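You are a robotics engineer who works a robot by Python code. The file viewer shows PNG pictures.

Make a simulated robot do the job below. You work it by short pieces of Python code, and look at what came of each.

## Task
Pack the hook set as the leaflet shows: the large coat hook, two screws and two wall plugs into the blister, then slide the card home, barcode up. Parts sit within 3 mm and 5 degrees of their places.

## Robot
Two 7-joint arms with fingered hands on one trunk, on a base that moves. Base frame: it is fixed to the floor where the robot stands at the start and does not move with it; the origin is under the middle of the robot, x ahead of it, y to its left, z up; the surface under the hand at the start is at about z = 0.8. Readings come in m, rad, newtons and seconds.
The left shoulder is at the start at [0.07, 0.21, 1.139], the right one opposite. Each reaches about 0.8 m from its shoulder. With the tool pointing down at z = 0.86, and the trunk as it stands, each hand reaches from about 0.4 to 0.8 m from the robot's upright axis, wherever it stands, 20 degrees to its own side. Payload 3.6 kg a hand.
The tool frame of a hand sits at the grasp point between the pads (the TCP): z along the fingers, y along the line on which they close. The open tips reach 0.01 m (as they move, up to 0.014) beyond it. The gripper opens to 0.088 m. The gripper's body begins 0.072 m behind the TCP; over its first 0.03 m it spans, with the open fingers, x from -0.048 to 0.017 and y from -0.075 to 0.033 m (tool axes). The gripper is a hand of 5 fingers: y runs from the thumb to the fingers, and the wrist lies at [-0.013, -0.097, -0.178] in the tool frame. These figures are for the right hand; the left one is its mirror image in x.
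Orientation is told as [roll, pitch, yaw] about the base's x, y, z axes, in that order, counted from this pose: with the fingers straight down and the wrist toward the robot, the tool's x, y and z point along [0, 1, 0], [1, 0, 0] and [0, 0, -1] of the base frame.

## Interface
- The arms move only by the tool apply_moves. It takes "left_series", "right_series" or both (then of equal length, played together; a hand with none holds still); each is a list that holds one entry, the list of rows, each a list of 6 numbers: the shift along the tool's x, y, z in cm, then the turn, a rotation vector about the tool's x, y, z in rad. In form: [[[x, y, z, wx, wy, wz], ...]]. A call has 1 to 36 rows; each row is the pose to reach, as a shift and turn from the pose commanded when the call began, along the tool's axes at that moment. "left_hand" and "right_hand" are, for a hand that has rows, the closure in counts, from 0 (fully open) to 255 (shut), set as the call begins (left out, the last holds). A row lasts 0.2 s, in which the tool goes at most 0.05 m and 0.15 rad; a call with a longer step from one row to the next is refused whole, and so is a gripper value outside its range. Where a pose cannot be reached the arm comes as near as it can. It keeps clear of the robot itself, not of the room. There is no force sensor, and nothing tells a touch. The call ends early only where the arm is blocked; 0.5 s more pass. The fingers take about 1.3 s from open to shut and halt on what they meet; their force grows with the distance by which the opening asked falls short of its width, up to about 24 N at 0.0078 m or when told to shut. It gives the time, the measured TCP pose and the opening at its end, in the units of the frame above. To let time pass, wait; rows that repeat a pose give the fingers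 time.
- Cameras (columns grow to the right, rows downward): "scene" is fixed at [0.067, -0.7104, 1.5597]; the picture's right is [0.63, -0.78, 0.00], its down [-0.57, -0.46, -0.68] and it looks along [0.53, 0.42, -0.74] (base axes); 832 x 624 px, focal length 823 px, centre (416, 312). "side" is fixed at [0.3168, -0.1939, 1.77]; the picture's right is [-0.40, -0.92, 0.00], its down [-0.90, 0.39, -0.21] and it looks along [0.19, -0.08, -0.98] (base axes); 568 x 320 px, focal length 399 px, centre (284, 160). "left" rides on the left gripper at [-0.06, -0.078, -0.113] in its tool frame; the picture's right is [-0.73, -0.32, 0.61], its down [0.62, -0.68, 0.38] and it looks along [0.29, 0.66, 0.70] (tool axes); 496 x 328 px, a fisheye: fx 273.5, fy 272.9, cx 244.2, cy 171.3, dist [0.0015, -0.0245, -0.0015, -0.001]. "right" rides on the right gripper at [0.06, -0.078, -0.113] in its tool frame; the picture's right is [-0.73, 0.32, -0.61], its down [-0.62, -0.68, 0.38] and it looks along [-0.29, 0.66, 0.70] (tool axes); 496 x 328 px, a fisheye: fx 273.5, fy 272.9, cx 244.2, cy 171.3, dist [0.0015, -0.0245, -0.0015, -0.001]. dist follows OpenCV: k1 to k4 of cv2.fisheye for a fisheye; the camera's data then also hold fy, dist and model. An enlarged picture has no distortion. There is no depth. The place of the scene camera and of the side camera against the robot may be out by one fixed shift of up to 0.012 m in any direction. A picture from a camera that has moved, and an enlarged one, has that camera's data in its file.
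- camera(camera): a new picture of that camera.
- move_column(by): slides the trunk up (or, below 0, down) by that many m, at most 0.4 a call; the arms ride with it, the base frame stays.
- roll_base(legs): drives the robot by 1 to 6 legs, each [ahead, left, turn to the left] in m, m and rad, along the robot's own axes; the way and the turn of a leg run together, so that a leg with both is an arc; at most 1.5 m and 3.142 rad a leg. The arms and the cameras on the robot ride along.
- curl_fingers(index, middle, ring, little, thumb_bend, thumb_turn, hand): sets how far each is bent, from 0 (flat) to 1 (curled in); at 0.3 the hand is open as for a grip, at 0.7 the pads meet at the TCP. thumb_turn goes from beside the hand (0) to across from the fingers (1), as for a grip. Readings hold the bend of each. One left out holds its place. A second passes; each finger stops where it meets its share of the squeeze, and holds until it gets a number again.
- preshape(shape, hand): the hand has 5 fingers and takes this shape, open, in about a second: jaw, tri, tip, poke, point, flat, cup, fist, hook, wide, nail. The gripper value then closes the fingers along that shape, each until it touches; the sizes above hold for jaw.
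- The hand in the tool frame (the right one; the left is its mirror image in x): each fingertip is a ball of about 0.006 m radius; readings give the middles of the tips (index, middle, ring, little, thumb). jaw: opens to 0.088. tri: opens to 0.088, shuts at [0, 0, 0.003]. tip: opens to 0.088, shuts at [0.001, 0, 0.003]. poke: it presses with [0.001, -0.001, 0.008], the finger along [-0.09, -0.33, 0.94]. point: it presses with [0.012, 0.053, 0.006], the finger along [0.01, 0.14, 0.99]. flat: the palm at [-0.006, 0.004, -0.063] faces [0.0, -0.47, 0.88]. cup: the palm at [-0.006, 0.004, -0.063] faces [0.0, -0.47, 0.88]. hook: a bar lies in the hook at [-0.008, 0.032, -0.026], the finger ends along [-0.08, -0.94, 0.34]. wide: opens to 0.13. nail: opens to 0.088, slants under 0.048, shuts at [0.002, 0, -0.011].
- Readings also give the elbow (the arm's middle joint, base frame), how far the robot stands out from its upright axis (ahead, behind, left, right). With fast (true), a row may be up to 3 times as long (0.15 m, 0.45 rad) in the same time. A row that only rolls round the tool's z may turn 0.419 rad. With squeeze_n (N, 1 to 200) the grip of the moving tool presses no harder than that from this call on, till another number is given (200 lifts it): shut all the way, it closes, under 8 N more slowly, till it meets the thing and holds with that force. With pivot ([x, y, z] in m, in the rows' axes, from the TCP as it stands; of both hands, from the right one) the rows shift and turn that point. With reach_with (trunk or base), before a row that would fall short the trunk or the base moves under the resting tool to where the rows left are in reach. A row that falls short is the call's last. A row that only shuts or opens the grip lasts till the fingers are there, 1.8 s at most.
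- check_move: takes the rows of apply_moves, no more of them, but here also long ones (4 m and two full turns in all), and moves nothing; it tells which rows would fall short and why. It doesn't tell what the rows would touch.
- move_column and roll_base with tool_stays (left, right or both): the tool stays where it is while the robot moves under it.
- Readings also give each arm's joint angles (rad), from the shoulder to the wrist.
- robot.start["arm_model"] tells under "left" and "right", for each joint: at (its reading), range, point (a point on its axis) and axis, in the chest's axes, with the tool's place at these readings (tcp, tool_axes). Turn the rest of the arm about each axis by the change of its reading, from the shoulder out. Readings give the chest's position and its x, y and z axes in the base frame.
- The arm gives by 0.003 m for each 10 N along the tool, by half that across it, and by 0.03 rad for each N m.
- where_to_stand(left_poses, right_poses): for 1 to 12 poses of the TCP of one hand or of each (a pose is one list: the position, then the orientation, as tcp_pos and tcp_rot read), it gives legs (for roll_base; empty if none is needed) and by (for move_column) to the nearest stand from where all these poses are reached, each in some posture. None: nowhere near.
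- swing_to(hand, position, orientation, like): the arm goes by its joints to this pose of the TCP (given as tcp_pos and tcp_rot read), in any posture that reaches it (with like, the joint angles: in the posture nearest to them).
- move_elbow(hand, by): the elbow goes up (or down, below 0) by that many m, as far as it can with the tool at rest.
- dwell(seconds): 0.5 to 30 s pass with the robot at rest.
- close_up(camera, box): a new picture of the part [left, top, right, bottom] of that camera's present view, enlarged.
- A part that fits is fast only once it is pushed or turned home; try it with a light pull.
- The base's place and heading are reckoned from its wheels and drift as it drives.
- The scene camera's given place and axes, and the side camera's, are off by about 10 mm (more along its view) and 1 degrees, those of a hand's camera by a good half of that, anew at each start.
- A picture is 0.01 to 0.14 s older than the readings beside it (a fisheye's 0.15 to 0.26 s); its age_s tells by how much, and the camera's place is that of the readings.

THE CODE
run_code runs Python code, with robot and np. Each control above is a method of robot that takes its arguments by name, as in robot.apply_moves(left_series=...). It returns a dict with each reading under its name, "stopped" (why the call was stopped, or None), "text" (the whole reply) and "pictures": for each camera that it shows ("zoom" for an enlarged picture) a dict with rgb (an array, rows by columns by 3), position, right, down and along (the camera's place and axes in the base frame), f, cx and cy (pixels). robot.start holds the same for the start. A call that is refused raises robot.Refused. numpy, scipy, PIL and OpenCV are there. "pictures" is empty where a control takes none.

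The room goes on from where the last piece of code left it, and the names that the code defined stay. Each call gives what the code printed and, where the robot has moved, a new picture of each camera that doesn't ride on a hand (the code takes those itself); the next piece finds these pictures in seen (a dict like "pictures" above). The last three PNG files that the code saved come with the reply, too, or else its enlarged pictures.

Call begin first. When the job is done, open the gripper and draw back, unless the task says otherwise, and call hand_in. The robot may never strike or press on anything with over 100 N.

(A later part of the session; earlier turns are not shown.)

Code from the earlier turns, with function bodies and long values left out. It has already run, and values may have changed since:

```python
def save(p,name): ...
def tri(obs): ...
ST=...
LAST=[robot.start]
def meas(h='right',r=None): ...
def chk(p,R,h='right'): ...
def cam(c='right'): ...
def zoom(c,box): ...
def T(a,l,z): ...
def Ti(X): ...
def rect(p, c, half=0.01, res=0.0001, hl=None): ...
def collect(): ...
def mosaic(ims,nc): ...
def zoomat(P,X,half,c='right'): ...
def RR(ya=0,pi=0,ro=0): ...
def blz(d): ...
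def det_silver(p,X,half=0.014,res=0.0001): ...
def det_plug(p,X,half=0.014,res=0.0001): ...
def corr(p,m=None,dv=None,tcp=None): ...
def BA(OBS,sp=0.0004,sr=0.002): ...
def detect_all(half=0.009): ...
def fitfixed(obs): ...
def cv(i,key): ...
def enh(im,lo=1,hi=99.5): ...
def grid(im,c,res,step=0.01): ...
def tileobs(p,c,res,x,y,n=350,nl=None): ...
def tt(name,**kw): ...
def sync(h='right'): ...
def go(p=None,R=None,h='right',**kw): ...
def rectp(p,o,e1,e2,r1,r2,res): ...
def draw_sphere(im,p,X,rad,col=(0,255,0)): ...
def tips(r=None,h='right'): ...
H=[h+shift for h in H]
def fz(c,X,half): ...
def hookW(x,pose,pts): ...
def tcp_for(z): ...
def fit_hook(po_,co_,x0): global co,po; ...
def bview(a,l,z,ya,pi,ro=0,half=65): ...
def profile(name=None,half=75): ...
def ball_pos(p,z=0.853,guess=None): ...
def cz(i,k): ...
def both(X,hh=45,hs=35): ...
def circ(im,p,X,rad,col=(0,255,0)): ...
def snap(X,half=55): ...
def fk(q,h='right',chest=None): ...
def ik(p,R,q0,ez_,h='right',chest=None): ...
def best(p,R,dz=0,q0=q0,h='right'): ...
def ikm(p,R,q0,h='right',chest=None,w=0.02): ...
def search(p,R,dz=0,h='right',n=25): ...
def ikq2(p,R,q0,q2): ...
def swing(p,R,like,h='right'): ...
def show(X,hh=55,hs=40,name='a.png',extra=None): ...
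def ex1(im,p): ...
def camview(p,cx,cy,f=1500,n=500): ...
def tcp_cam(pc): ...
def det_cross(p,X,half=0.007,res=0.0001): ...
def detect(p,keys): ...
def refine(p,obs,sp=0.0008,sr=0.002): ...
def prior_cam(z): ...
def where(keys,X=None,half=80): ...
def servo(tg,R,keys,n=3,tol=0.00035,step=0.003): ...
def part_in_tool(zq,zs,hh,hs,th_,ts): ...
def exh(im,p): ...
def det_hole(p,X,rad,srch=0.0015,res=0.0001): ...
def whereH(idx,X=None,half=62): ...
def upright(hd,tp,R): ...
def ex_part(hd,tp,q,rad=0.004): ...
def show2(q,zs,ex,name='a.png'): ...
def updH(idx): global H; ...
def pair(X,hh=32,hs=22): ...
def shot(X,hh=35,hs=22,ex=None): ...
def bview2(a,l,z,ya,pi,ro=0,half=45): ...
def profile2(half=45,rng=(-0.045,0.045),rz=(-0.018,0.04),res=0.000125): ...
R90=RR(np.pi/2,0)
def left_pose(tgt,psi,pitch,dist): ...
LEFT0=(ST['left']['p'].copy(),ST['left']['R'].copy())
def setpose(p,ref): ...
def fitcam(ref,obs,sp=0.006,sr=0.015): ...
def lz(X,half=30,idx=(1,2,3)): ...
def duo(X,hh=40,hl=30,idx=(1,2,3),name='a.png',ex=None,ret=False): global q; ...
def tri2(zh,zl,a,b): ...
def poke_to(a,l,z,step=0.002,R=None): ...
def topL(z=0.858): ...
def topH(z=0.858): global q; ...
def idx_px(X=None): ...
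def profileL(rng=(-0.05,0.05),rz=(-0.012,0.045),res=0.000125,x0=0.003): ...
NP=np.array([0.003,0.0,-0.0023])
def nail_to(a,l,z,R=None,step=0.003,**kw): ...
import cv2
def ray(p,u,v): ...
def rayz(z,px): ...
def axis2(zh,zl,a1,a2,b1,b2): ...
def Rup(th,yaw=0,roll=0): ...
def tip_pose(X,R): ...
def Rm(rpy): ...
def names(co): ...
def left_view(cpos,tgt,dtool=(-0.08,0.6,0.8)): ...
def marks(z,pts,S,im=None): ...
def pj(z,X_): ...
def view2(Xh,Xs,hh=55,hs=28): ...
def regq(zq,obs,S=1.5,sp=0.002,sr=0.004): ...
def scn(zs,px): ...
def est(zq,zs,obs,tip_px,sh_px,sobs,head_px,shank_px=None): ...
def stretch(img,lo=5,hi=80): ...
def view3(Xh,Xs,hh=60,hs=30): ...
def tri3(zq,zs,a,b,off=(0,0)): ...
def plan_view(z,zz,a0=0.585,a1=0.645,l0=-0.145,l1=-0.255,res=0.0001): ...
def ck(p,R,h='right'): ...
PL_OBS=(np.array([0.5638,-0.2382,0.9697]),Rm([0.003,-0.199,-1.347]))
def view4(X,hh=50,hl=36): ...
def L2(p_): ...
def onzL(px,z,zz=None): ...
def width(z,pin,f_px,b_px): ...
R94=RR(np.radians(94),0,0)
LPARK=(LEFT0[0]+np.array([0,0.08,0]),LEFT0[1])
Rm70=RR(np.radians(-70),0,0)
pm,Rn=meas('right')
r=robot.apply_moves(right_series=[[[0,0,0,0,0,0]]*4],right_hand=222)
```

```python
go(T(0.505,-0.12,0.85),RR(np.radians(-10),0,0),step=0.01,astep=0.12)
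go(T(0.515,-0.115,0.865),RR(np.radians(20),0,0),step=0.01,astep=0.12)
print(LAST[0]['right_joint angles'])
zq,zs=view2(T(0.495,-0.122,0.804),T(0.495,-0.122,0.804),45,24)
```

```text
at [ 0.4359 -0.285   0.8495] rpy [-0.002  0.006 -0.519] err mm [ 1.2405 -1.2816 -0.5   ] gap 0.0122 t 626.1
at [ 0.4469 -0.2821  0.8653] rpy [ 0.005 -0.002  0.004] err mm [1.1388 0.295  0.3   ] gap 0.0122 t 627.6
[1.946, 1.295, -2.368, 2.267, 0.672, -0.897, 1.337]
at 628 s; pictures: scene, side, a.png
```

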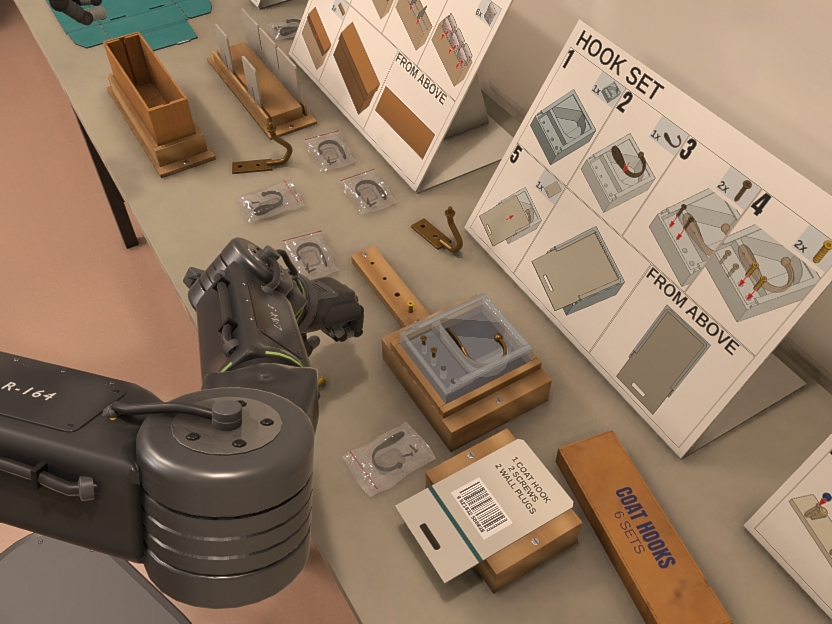

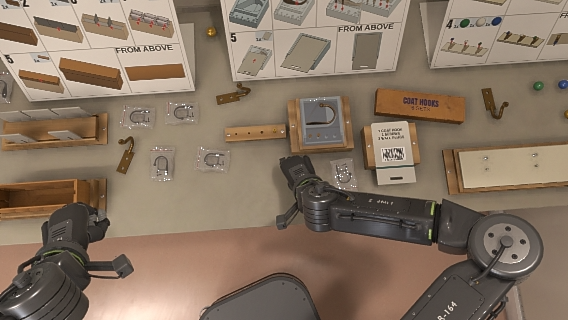

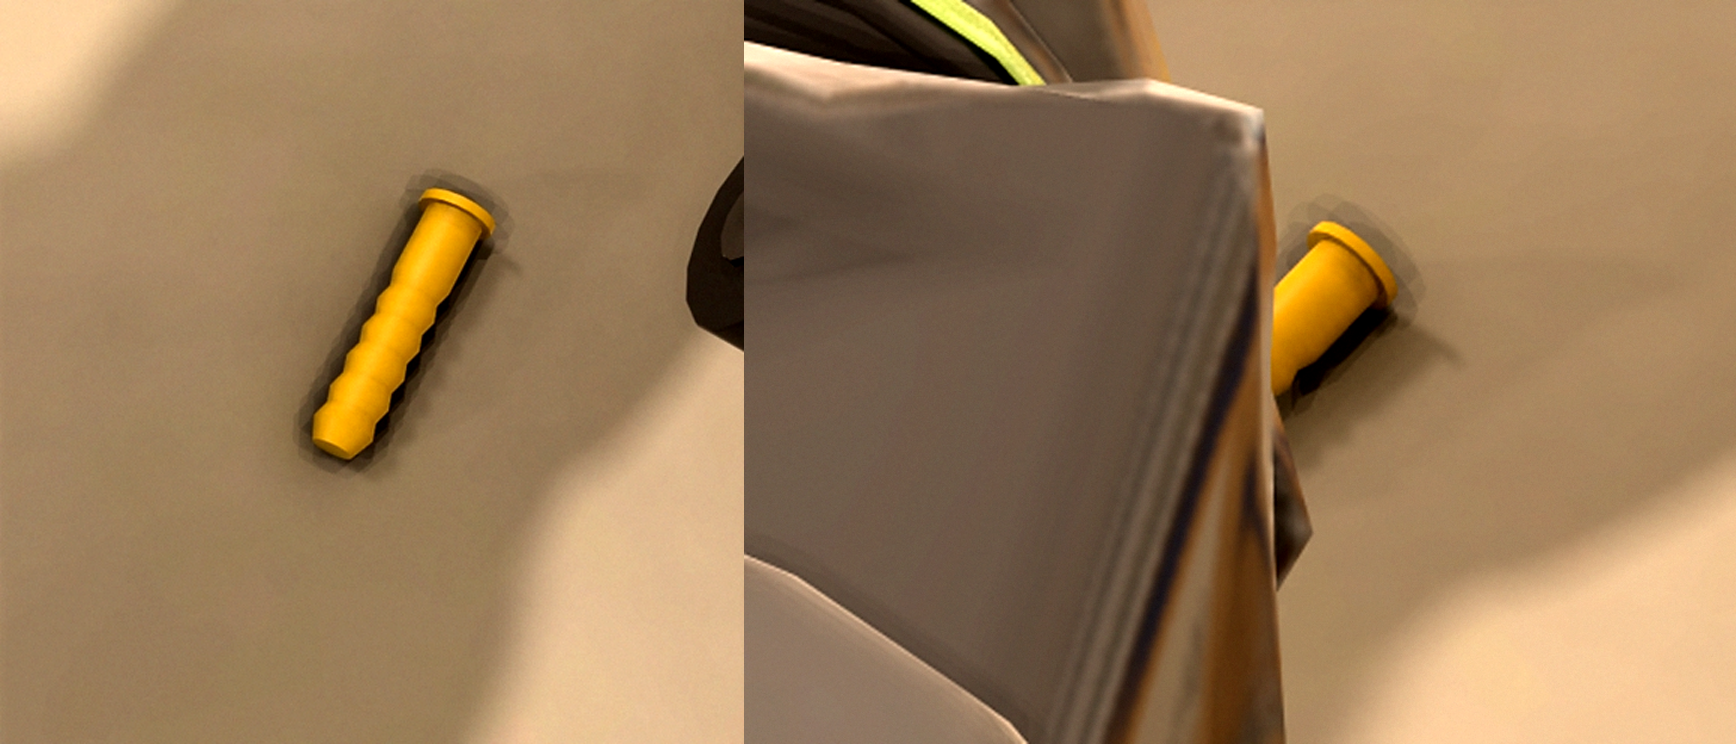

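```python
hd,e=tri3(zq,zs,(457,211),(1353,263)); print(Ti(hd)*1e3,e)
def onzR(z,px,zz):
    o_,d_=rayz(z,px); return o_+d_*(zz-o_[2])/d_[2]
tp=onzR(zq,(333,447),hd[2]-0.0011); print(Ti(tp)*1e3,np.linalg.norm(tp-hd))
d_=Ti(tp)-Ti(hd); az=np.degrees(np.arctan2(d_[1],d_[0]))%360; print(az)
PH,PT=hd.copy(),tp.copy()
Rg=RR(np.radians(az-90),0,0); u_=(tp-hd)/np.linalg.norm(tp-hd)
G=hd+u_*0.0062
pt=np.array([G[0],G[1],0.822])-Rg@NP
print(ck(pt+np.array([0,0,0.02]),Rg))
go(pt+np.array([0,0,0.02]),Rg,step=0.01,astep=0.12,grip=222)
go(pt,Rg,step=0.008)
print(LAST[0]['right_joint angles'])
pm,Rn=meas('right')
zq,zs=view2(G+[0,0,0.006],G+[0,0,0.006],55,24)
print(pj(zq,PH)*1.5,pj(zq,PT)*1.5)
```

```text
[ 506.8568 -116.2098  802.186 ] [0.05, 0.05]
[ 484.0407 -125.5478  801.086 ] 0.024677573695916052
202.25814554198664
ok
at [ 0.4344 -0.2813  0.8393] rpy [0.006 0.    1.612] err mm [-0.0979 -0.3818 -0.4   ] gap 0.0122 t 631.5
at [ 0.4339 -0.2821  0.8192] rpy [0.006 0.    1.612] err mm [-0.5979 -1.1818 -0.5   ] gap 0.0122 t 632.5
[1.56, 1.182, -2.028, 1.698, 2.238, -0.916, -1.482]
[397.7206 411.9419] [180.1819 256.9821]
at 633 s; pictures: scene, side, a.png
```

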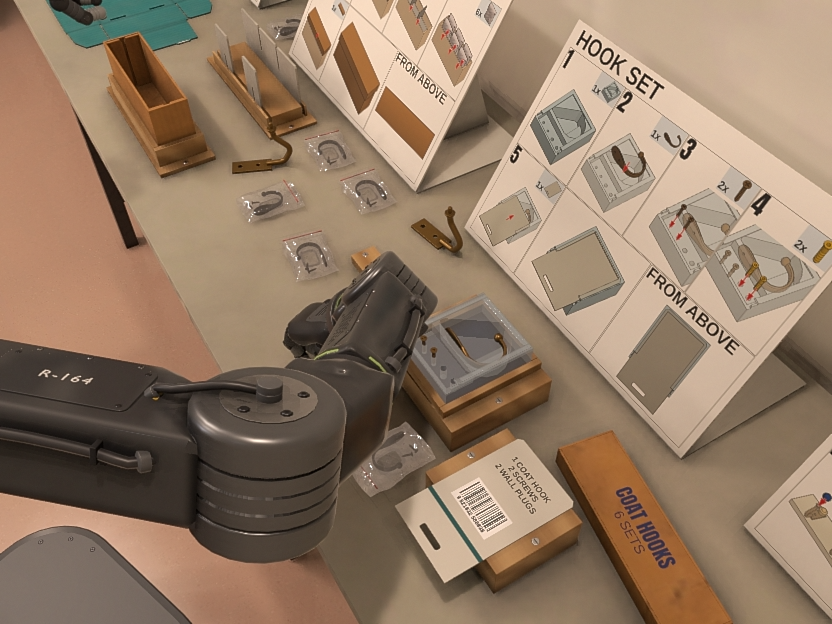

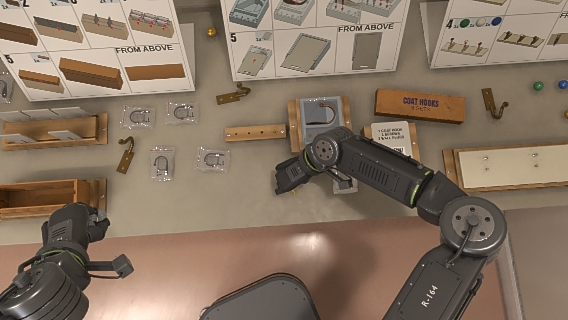

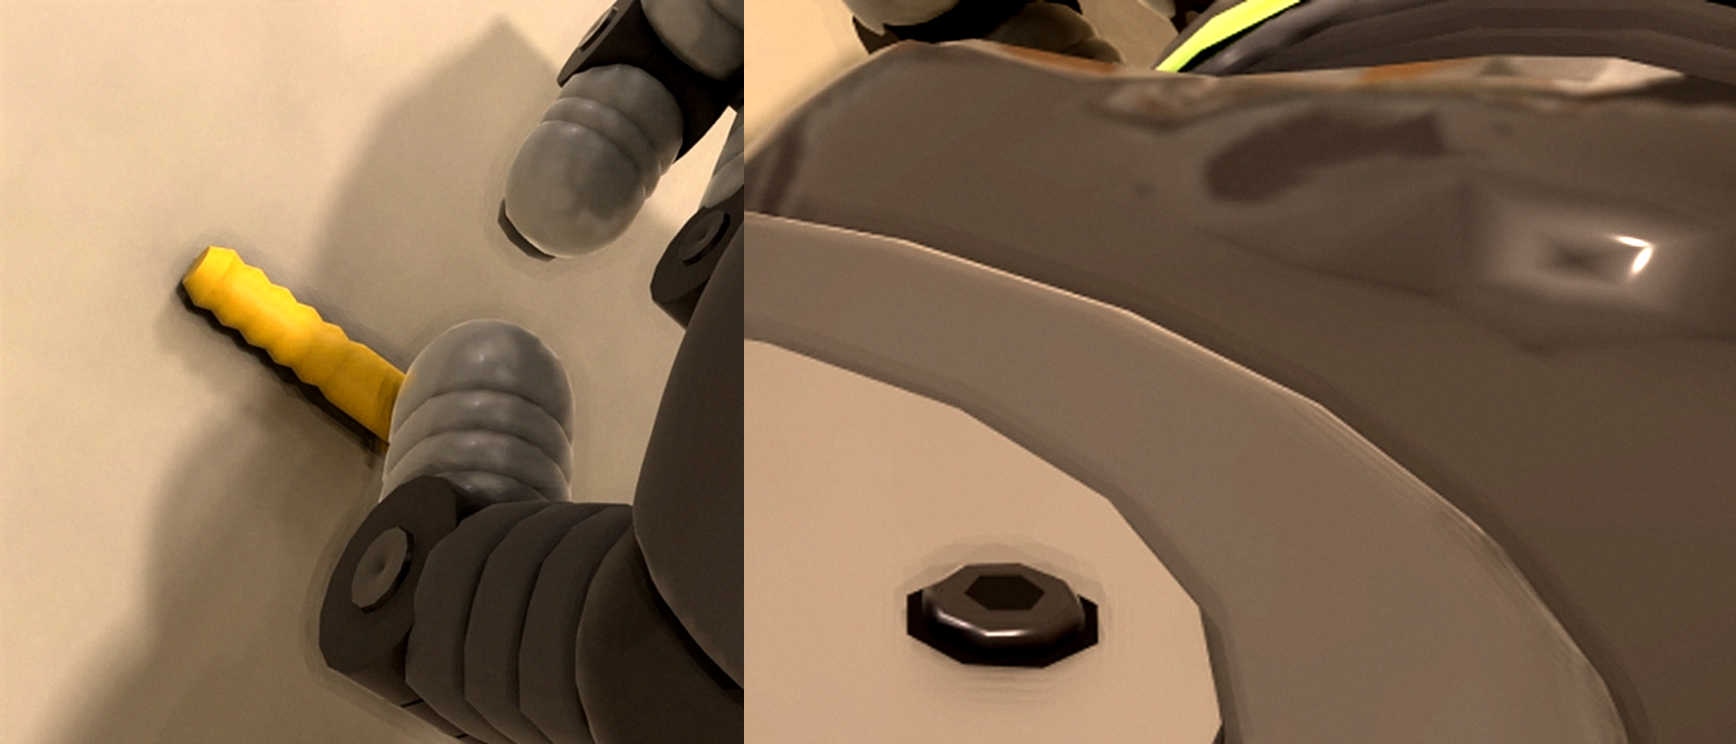

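```python
tp2=onzR(zq,(195,266),0.8016); print(Ti(tp2)*1e3,Ti(PT)*1e3)
G=tp2-u_*0.0190
for z_ in [0.806,0.8012,0.7995,0.7980]:
    go(np.array([G[0],G[1],z_])-Rg@NP,Rg,step=0.004 if z_>0.805 else 0.0012)
    print(LAST[0]['right_fingertips'][0],LAST[0]['right_fingertips'][4])
pm,Rn=meas('right')
zq=snap(pm+Rn@np.array([0.006,0,-0.006]),50); save(cv2.resize(enh(zq['rgb']),(744,744),interpolation=cv2.INTER_CUBIC),'a.png')
```

```text
[ 485.4309 -125.1406  801.6   ] [ 484.0407 -125.5478  801.086 ]
at [ 0.4359 -0.2809  0.8034] rpy [ 0.005 -0.001  1.614] err mm [-0.5653  0.0825 -0.3   ] gap 0.0122 t 634.4
[0.0038, 0.0126, -0.0111] [0.0026, -0.0119, -0.0114]
at [ 0.4358 -0.2817  0.7983] rpy [ 0.005 -0.003  1.613] err mm [-0.6653 -0.7175 -0.6   ] gap 0.0122 t 635.8
[0.0038, 0.0126, -0.0111] [0.0026, -0.0119, -0.0114]
at [ 0.437  -0.28    0.7969] rpy [ 0.005 -0.003  1.613] err mm [ 0.5347  0.9825 -0.3   ] gap 0.0122 t 636.3
[0.0038, 0.0126, -0.0111] [0.0026, -0.0119, -0.0114]
at [ 0.436  -0.2814  0.7945] rpy [ 0.005 -0.003  1.613] err mm [-0.4653 -0.4175 -1.2   ] gap 0.0122 t 636.9
[0.0038, 0.0126, -0.0111] [0.0026, -0.0119, -0.0114]
at 637 s; pictures: scene, side, a.png
```

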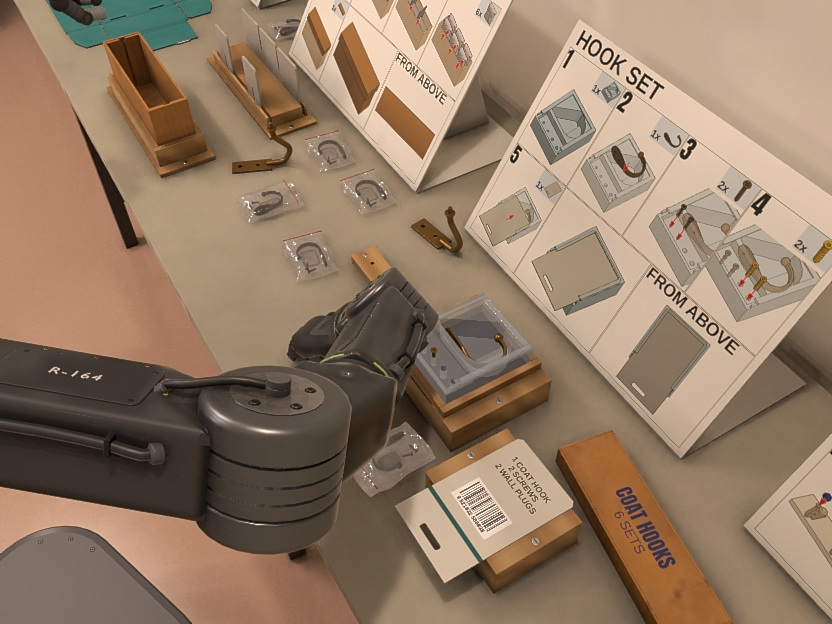

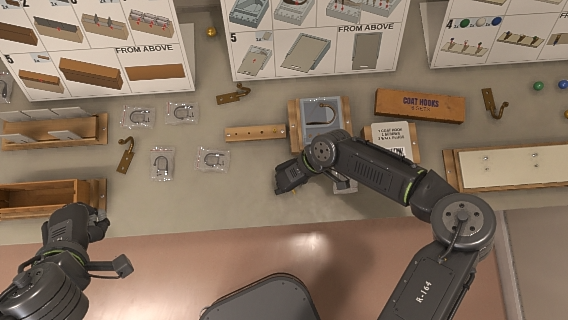

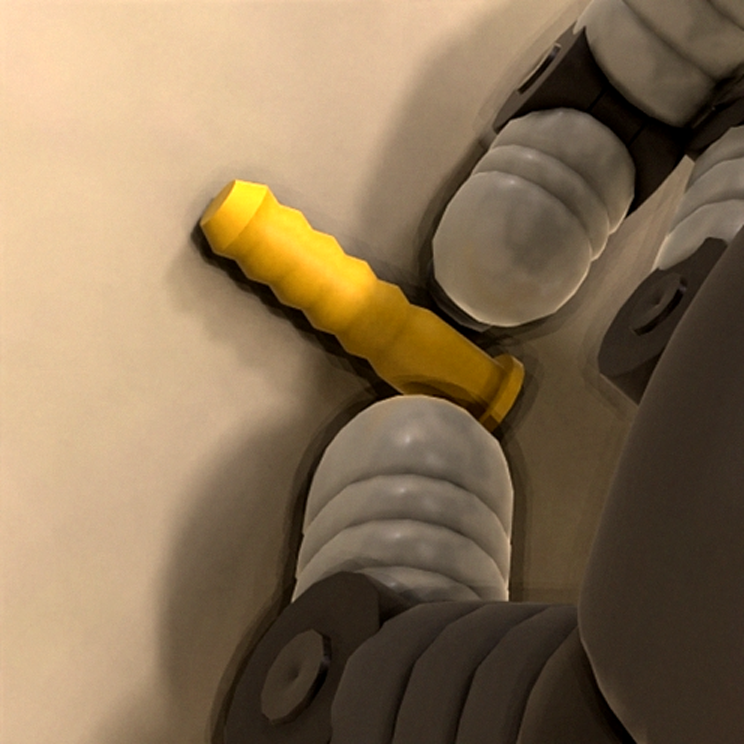

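```python
o_,d1=rayz(zq,(218,202)); _,d2=rayz(zq,(506,401))
for z_ in [0.800,0.801,0.802,0.803,0.804]:
    a_=o_+d1*(z_-0.0011-o_[2])/d1[2]; b_=o_+d2*(z_-o_[2])/d2[2]
    print(z_,round(np.linalg.norm(a_-b_)*1e3,2),Rn.T@(a_-pm)*1e3,Rn.T@(b_-pm)*1e3)
print(Ti(zq['position']),Rn.T@(zq['position']-pm))
go(np.array([G[0],G[1],0.7968])-Rg@NP,Rg,step=0.0012)
print(LAST[0]['right_fingertips'][0],LAST[0]['right_fingertips'][4])
zq2=snap(pm+Rn@np.array([0.006,0,-0.006]),50); save(np.hstack([cv2.resize(enh(z_['rgb']),(744,744),interpolation=cv2.INTER_CUBIC) for z_ in (zq,zq2)]),'a.png')
```

```text
0.8 26.68 [21.5317  3.3808 -4.2823] [-5.0843  4.7474 -5.5113]
0.801 26.43 [21.8097  2.6171 -5.2832] [-4.5543  3.9631 -6.511 ]
0.802 26.17 [22.0878  1.8535 -6.2841] [-4.0243  3.1788 -7.5107]
0.803 25.92 [22.3658  1.0898 -7.285 ] [-3.4942  2.3945 -8.5104]
0.804 25.67 [22.6439  0.3261 -8.2859] [-2.9642  1.6102 -9.5102]
[ 0.4882 -0.2101  0.9068] [ 0.0515 -0.079  -0.1123]
at [ 0.4365 -0.2815  0.7949] rpy [ 0.005 -0.003  1.613] err mm [ 0.0347 -0.5175  0.4   ] gap 0.0122 t 638.1
[0.0038, 0.0126, -0.0111] [0.0026, -0.0119, -0.0114]
at 639 s; pictures: scene, side, a.png
```

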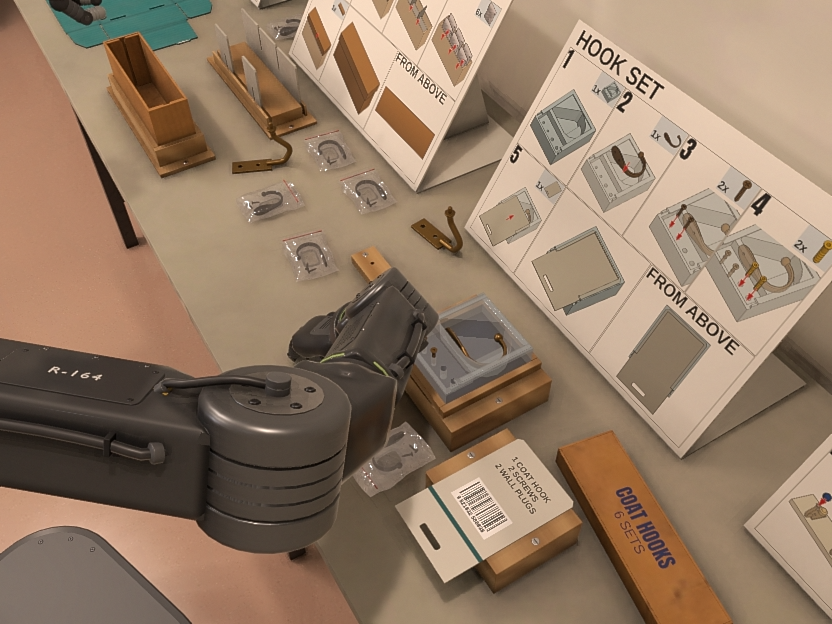

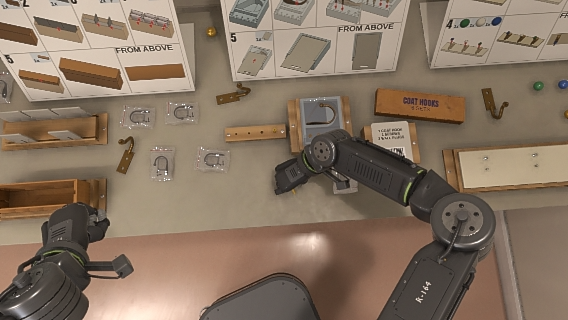

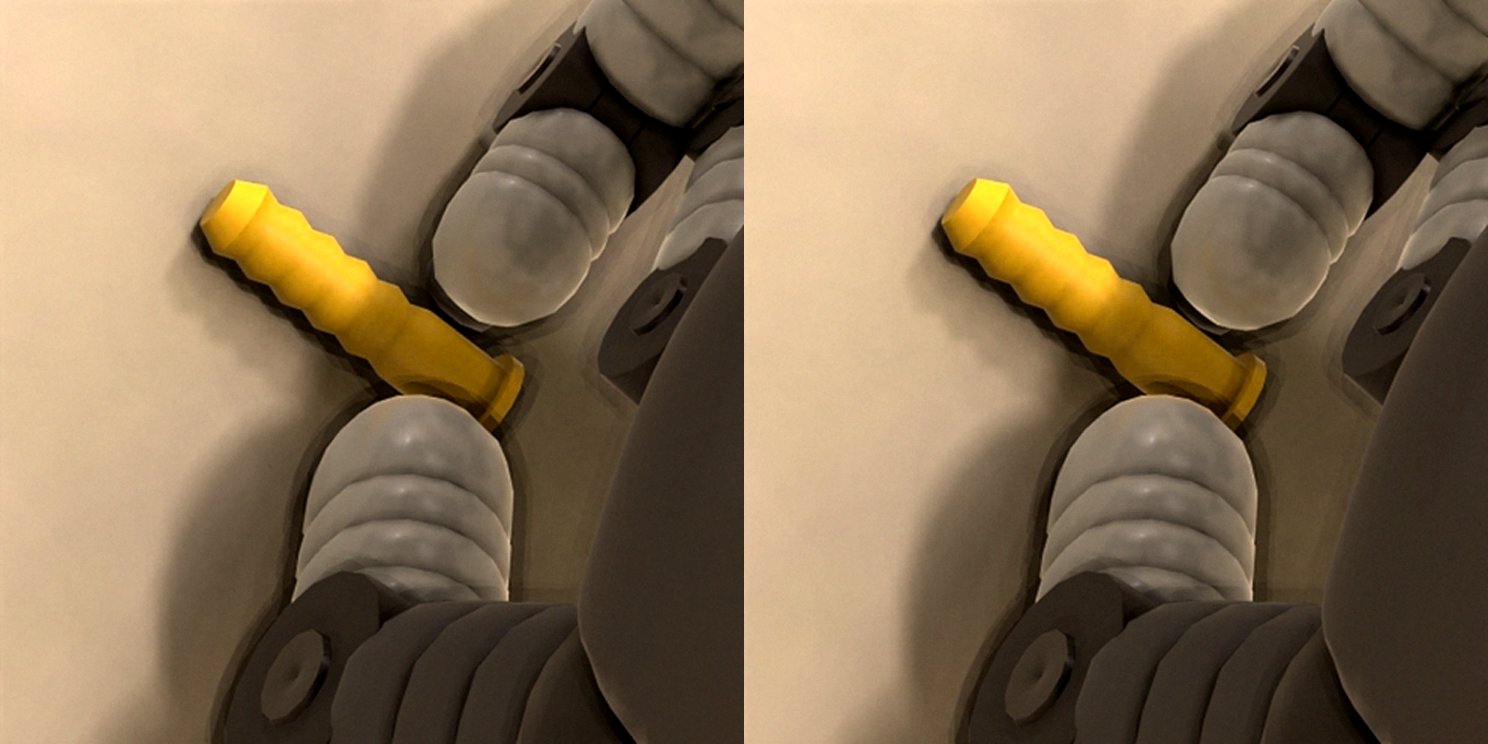

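```python
go(np.array([G[0],G[1],0.7976])-Rg@NP,Rg,step=0.0012)
r=robot.apply_moves(right_series=[[[0,0,0,0,0,0]]*7],right_hand=255,squeeze_n=5); LAST[0]=r
print(r['right_finger_gap'],LAST[0]['right_fingertips'][0],LAST[0]['right_fingertips'][4])
go(np.array([G[0],G[1],0.815])-Rg@NP,Rg,step=0.004)
print(LAST[0]['right_finger_gap'],LAST[0]['right_fingertips'][0],LAST[0]['right_fingertips'][4])
pm,Rn=meas('right')
zq=snap(pm+Rn@np.array([0.006,0,-0.006]),50); save(cv2.resize(enh(zq['rgb']),(744,744),interpolation=cv2.INTER_CUBIC),'a.png')
```

```text
at [ 0.4363 -0.2814  0.7954] rpy [ 0.005 -0.003  1.613] err mm [-0.1653 -0.4175  0.1   ] gap 0.011 t 639.1
0.0036 [0.0031, 0.0059, -0.0109] [0.002, -0.0077, -0.0122]
at [ 0.436  -0.2823  0.8119] rpy [ 0.005 -0.003  1.613] err mm [-0.4653 -1.3175 -0.8   ] gap 0.0034 t 643.0
0.0034 [0.0031, 0.0059, -0.0109] [0.002, -0.0077, -0.0122]
at 643 s; pictures: scene, side, a.png
```

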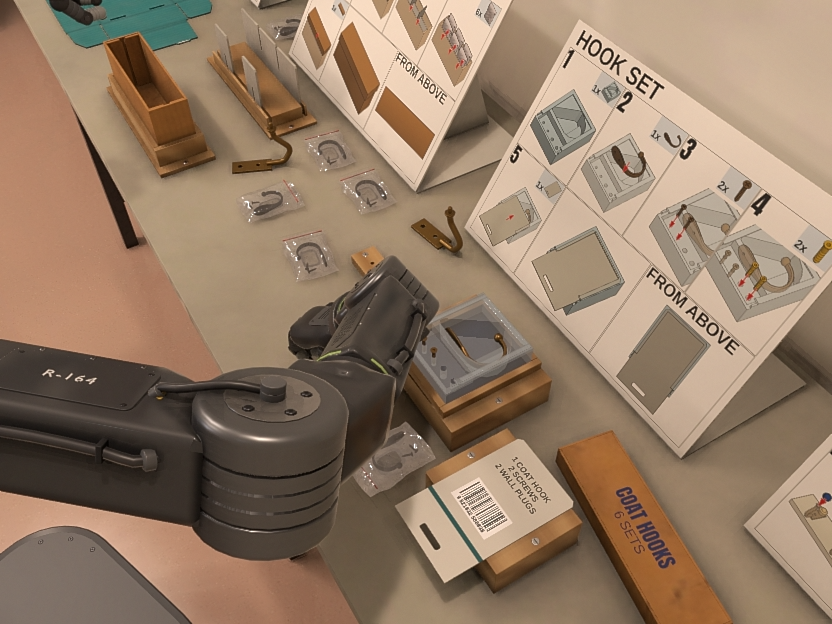

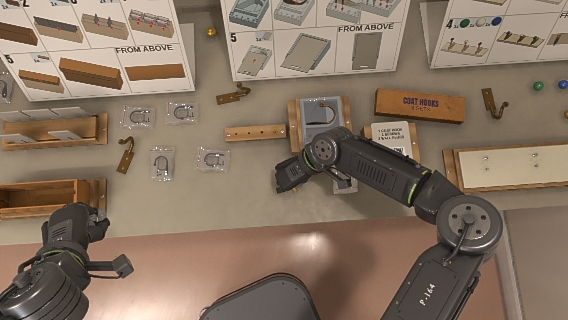

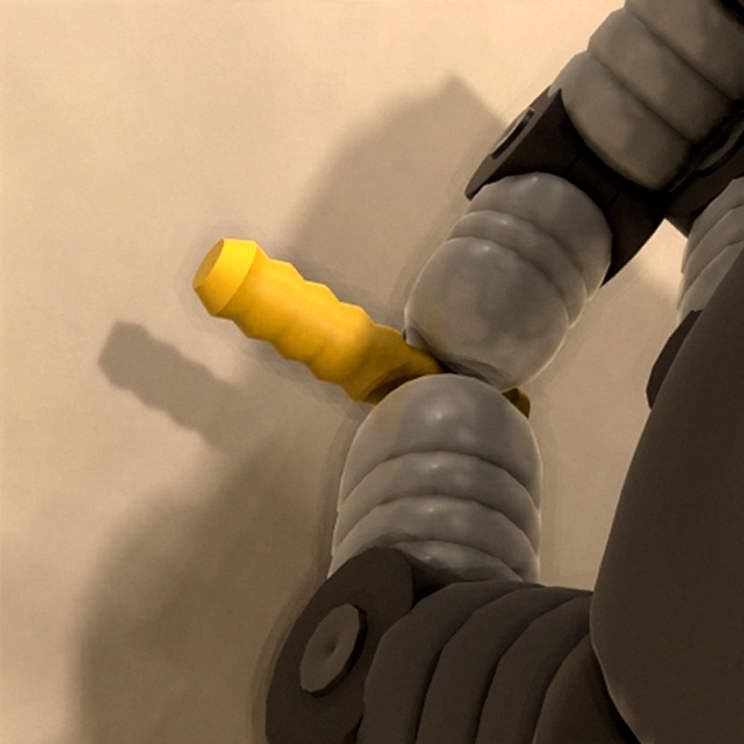

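```python
go(T(0.51,-0.125,0.90),RR(np.radians(100),0,0),step=0.015)
go(T(0.55,-0.17,0.92),R90,step=0.015)
qc=np.array(LAST[0]['right_joint angles']); print(qc,LAST[0]['chest position'],LAST[0]['right_finger_gap'])
for yaw in [-0.5,-0.35,-0.2,0,0.3]:
    qq=qc.copy(); worst=9
    for t_ in np.linspace(0,1,14):
        Rt=Rup(np.radians(78)*t_,yaw*min(1,t_*1.5)); pt=T(0.55+0.062*t_,-0.17-0.039*t_,0.92-0.035*t_)
        o_=ikm(pt,Rt,qq); qq=np.array(o_[0]); worst=min(worst,o_[2])
    print(yaw,np.round(qq,2),round(o_[1],4),round(worst,2),o_[3],ck(pt,Rt))
```

```text
at [ 0.4381 -0.2908  0.9003] rpy [ 0.001 -0.002  1.403] err mm [ 0.4261 -0.6853  0.3   ] gap 0.0031 t 645.2
at [ 0.4606 -0.3461  0.9204] rpy [ 0.003 -0.002  1.224] err mm [ 0.5019 -0.109   0.4   ] gap 0.0031 t 647.3
[ 1.724  1.375 -1.901  1.71   2.157 -1.03  -1.11 ] [0.0029, -0.002, 1.1491] 0.0031
-0.5 [ 0.21  1.32 -0.85  2.08 -0.64 -0.93  0.49] 0.0 0.31 [ 0.1104 -0.5026  1.0591] ok
-0.35 [ 1.06  1.44 -1.81  2.05 -0.8  -0.86  0.79] 0.0 0.35 [ 0.127  -0.5112  1.1108] ok
-0.2 [ 1.21  1.49 -1.97  2.   -1.04 -0.7   0.99] 0.0 0.4 [ 0.1159 -0.5142  1.1212] ok
0 [ 1.22  1.53 -1.97  1.91  1.61  0.55 -1.71] 0.0 0.42 [ 0.1048 -0.5161  1.1259] ok
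0.3 [ 2.09  1.64 -2.57  1.86  2.86 -0.26 -3.  ] 0.3157 0.0 [ 0.0796 -0.5179  1.127 ] ok
at 647 s; pictures: scene, side
```

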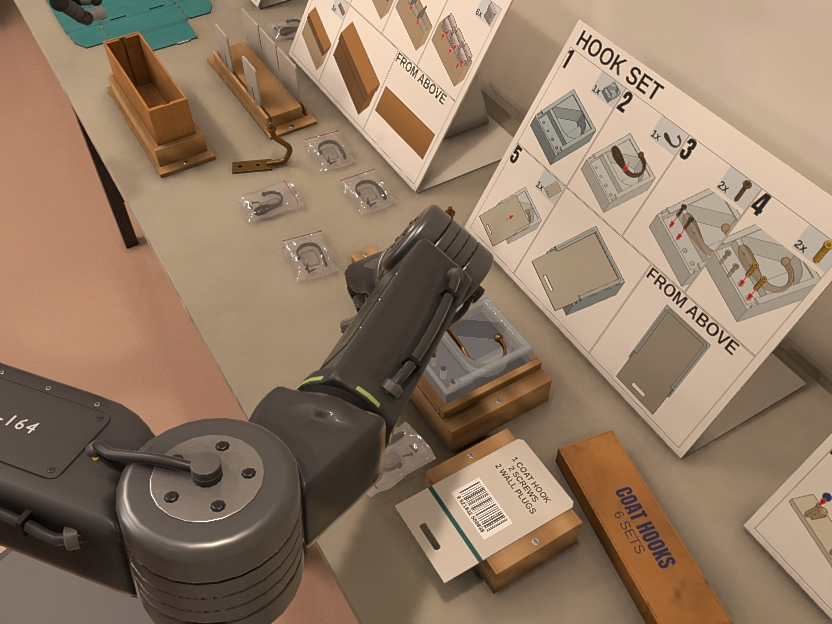

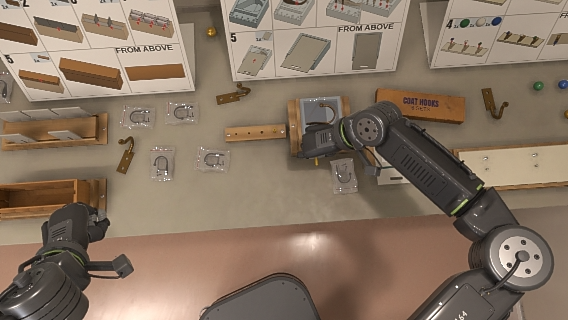

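```python
YW=-0.42
go(T(0.60,-0.205,0.915),Rup(np.radians(15),YW),step=0.012,astep=0.1)
go(T(0.612,-0.209,0.915),Rup(np.radians(50),YW),step=0.012,astep=0.08)
print(LAST[0]['right_joint angles'],LAST[0]['right_finger_gap'])
TIPT=np.array([0.0225,-0.001,-0.005]); DIRT=np.array([1,-0.05,0.07]); DIRT/=np.linalg.norm(DIRT)
R=Rup(np.radians(76),YW)
go(tip_pose(T(0.611,-0.209,0.880),R),R,step=0.008,astep=0.07)
print(LAST[0]['right_joint angles'],LAST[0]['right_finger_gap'],LAST[0]['right_elbow'])
pm,Rn=meas('right')
zq,zs=view2(T(0.611,-0.205,0.872),T(0.611,-0.207,0.882),75,34)
for nm_,X_ in [('h0',H[0]),('h1',H[1]),('h2',H[2]),('h3',H[3]),('tip',pm+Rn@TIPT),('head',pm+Rn@(TIPT-0.025*DIRT))]:
    print(nm_,pj(zq,X_)*1.5,pj(zs,X_)*744/624+[744,0])
```

```text
at [ 0.4962 -0.3943  0.9145] rpy [-0.257 -0.005  0.801] err mm [ 0.885   1.5385 -0.5   ] gap 0.0031 t 649.1
at [ 0.5043 -0.4031  0.9144] rpy [-0.872  0.     0.805] err mm [-0.9551  0.5611 -0.6   ] gap 0.0018 t 651.2
[1.587, 1.557, -1.967, 2.129, 0.293, -0.581, 0.222] 0.0018
at [ 0.5125 -0.4084  0.9   ] rpy [-1.326  0.001  0.808] err mm [ 0.067  1.331 -0.622] gap 0.0 t 653.2
[1.367, 1.442, -2.049, 2.094, -0.63, -0.887, 0.719] 0.0 [0.1276, -0.5101, 1.1197]
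h0 [425.0453  42.5383] [1036.3757  279.926 ]
h1 [337.2661 176.0224] [1140.2825  412.4714]
h2 [242.6878 320.5882] [1245.2237  547.5177]
h3 [137.7121 479.8364] [1353.6464  687.4392]
tip [440.8989 424.6471] [1240.4423  392.3158]
head [617.447  541.9919] [1288.8663  217.2488]
at 654 s; pictures: scene, side, a.png
```

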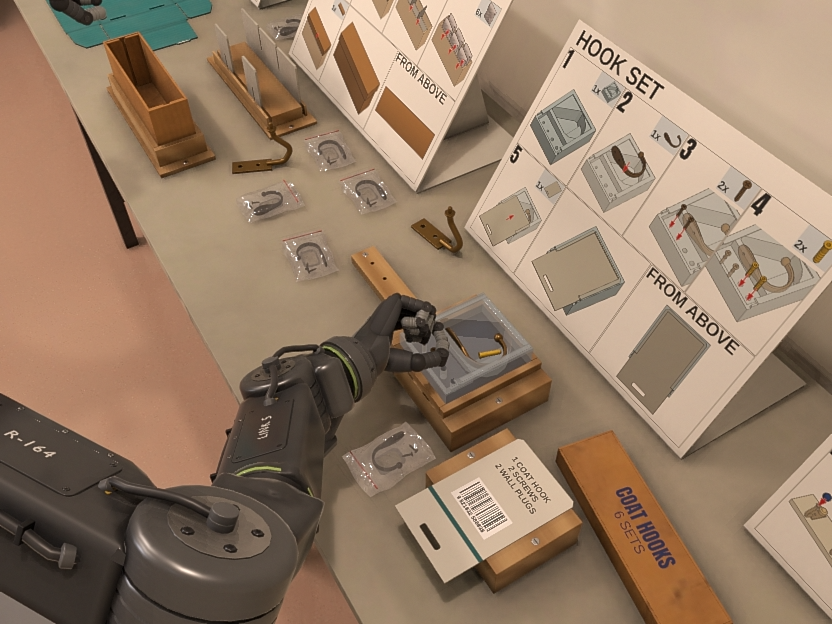

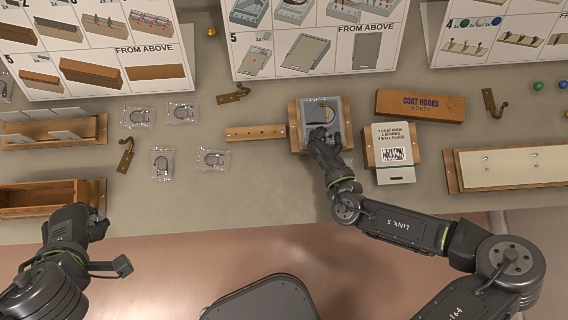

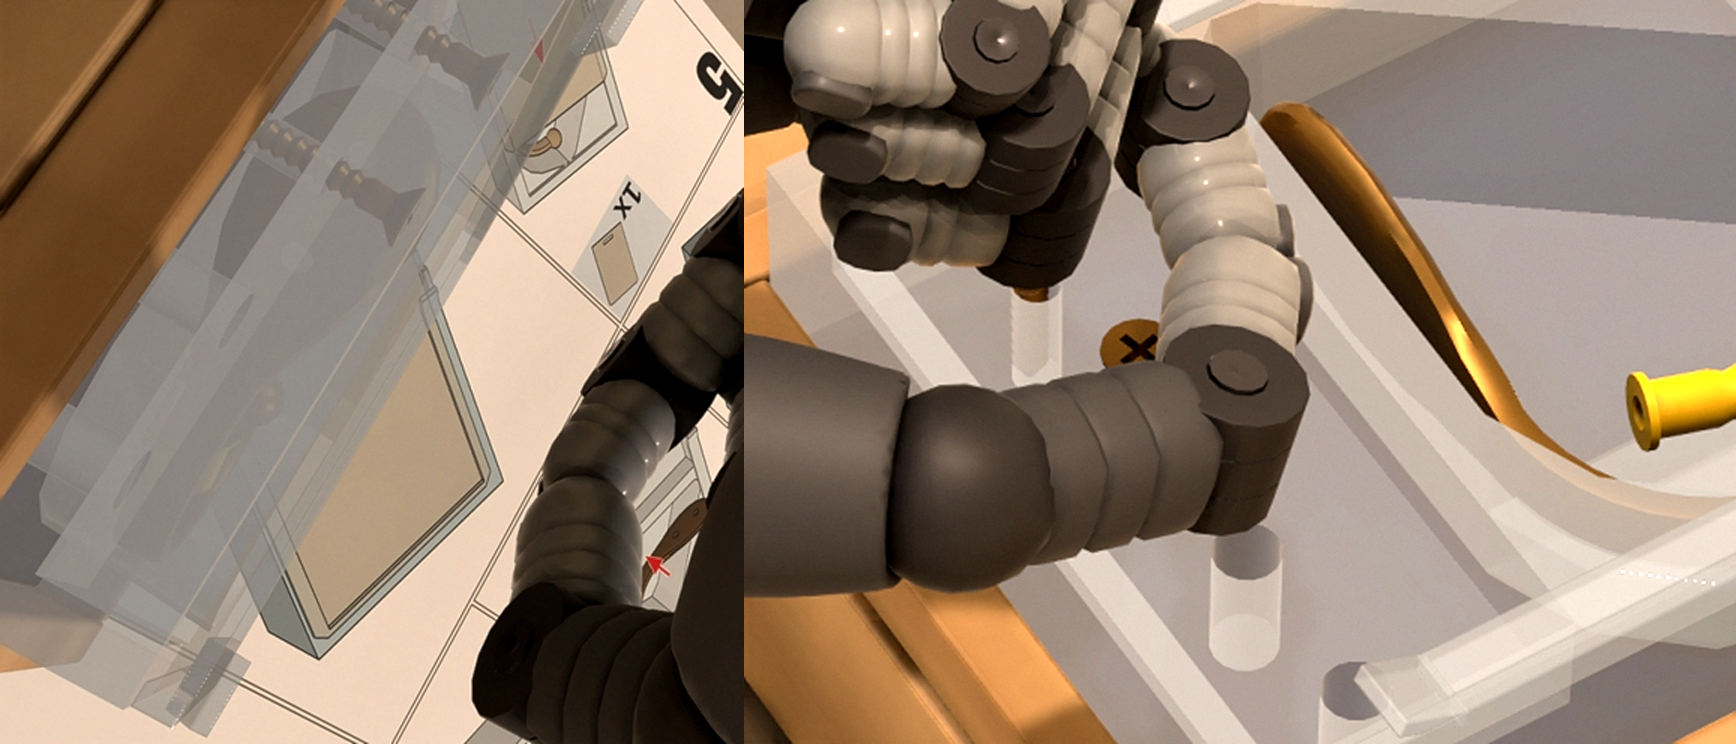

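```python
go(ST['right']['p']+np.array([0,0,0.03]),ST['right']['R'],step=0.01)
zs=fz('scene',T(0.655,-0.21,0.86),40); zd=fz('side',T(0.65,-0.205,0.86),26)
save(np.hstack([cv2.resize(enh(zs['rgb']),(992,744),interpolation=cv2.INTER_CUBIC),cv2.resize(enh(zd['rgb']),(992,992*zd['rgb'].shape[0]//zd['rgb'].shape[1]),interpolation=cv2.INTER_CUBIC)[:744] if False else cv2.copyMakeBorder(cv2.resize(enh(zd['rgb']),(992,559),interpolation=cv2.INTER_CUBIC),0,185,0,0,0)]),'a.png')
print(zd['rgb'].shape)
```

```text
at [ 0.5121 -0.4098  0.9301] rpy [-1.324 -0.001  0.809] err mm [-0.333 -0.069 -0.522] gap 0.0 t 655.0
(320, 568, 3)
at 655 s; pictures: scene, side, a.png
```

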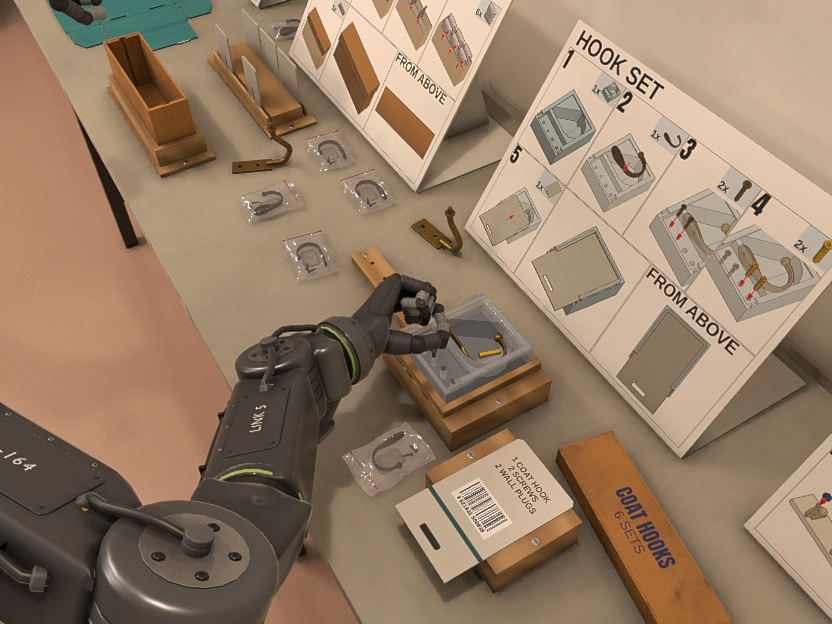

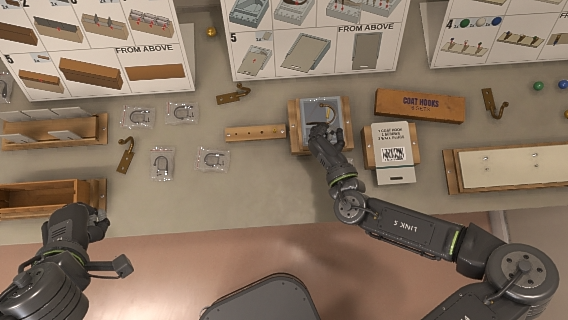

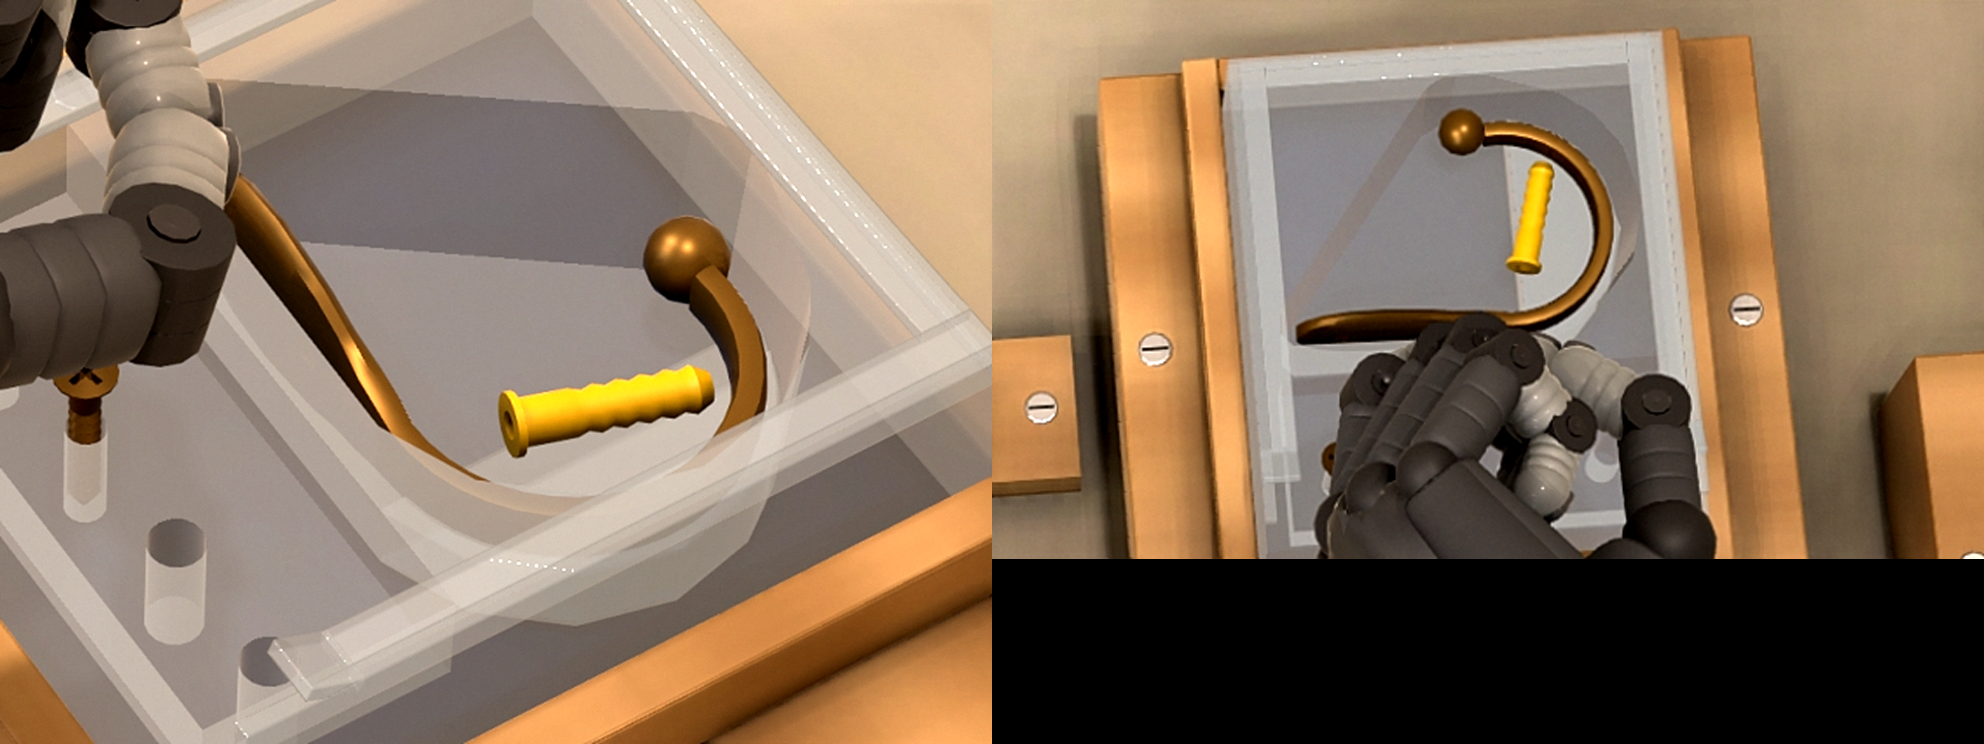

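```python
zs_old,zd_old=zs,zd
go(T(0.612,-0.215,0.95),Rup(np.radians(35),YW),step=0.015,astep=0.1)
go(T(0.63,-0.23,0.955),RR(np.radians(20),0,0),step=0.015,astep=0.12)
print(LAST[0]['right_joint angles'])
o_=bview(0.675,-0.26,0.955,0,0.35)
zq=snap(T(0.66,-0.205,0.855),62)
save(cv2.resize(enh(zq['rgb']),(992,992),interpolation=cv2.INTER_CUBIC),'a.png')
print(Ti(zq['position']))
```

```text
at [ 0.5027 -0.4096  0.9487] rpy [-0.613 -0.002  0.807] err mm [-0.5259 -0.2924 -1.3   ] gap 0.0 t 657.1
at [ 0.5156 -0.4284  0.9533] rpy [ 0.004 -0.002  0.003] err mm [ 0.5077  1.1113 -1.7   ] gap 0.0 t 659.5
[1.607, 1.463, -1.655, 1.808, 1.309, -0.92, 0.436]
[ 0.6374 -0.2077  1.0873]
at 662 s; pictures: scene, side, a.png
```

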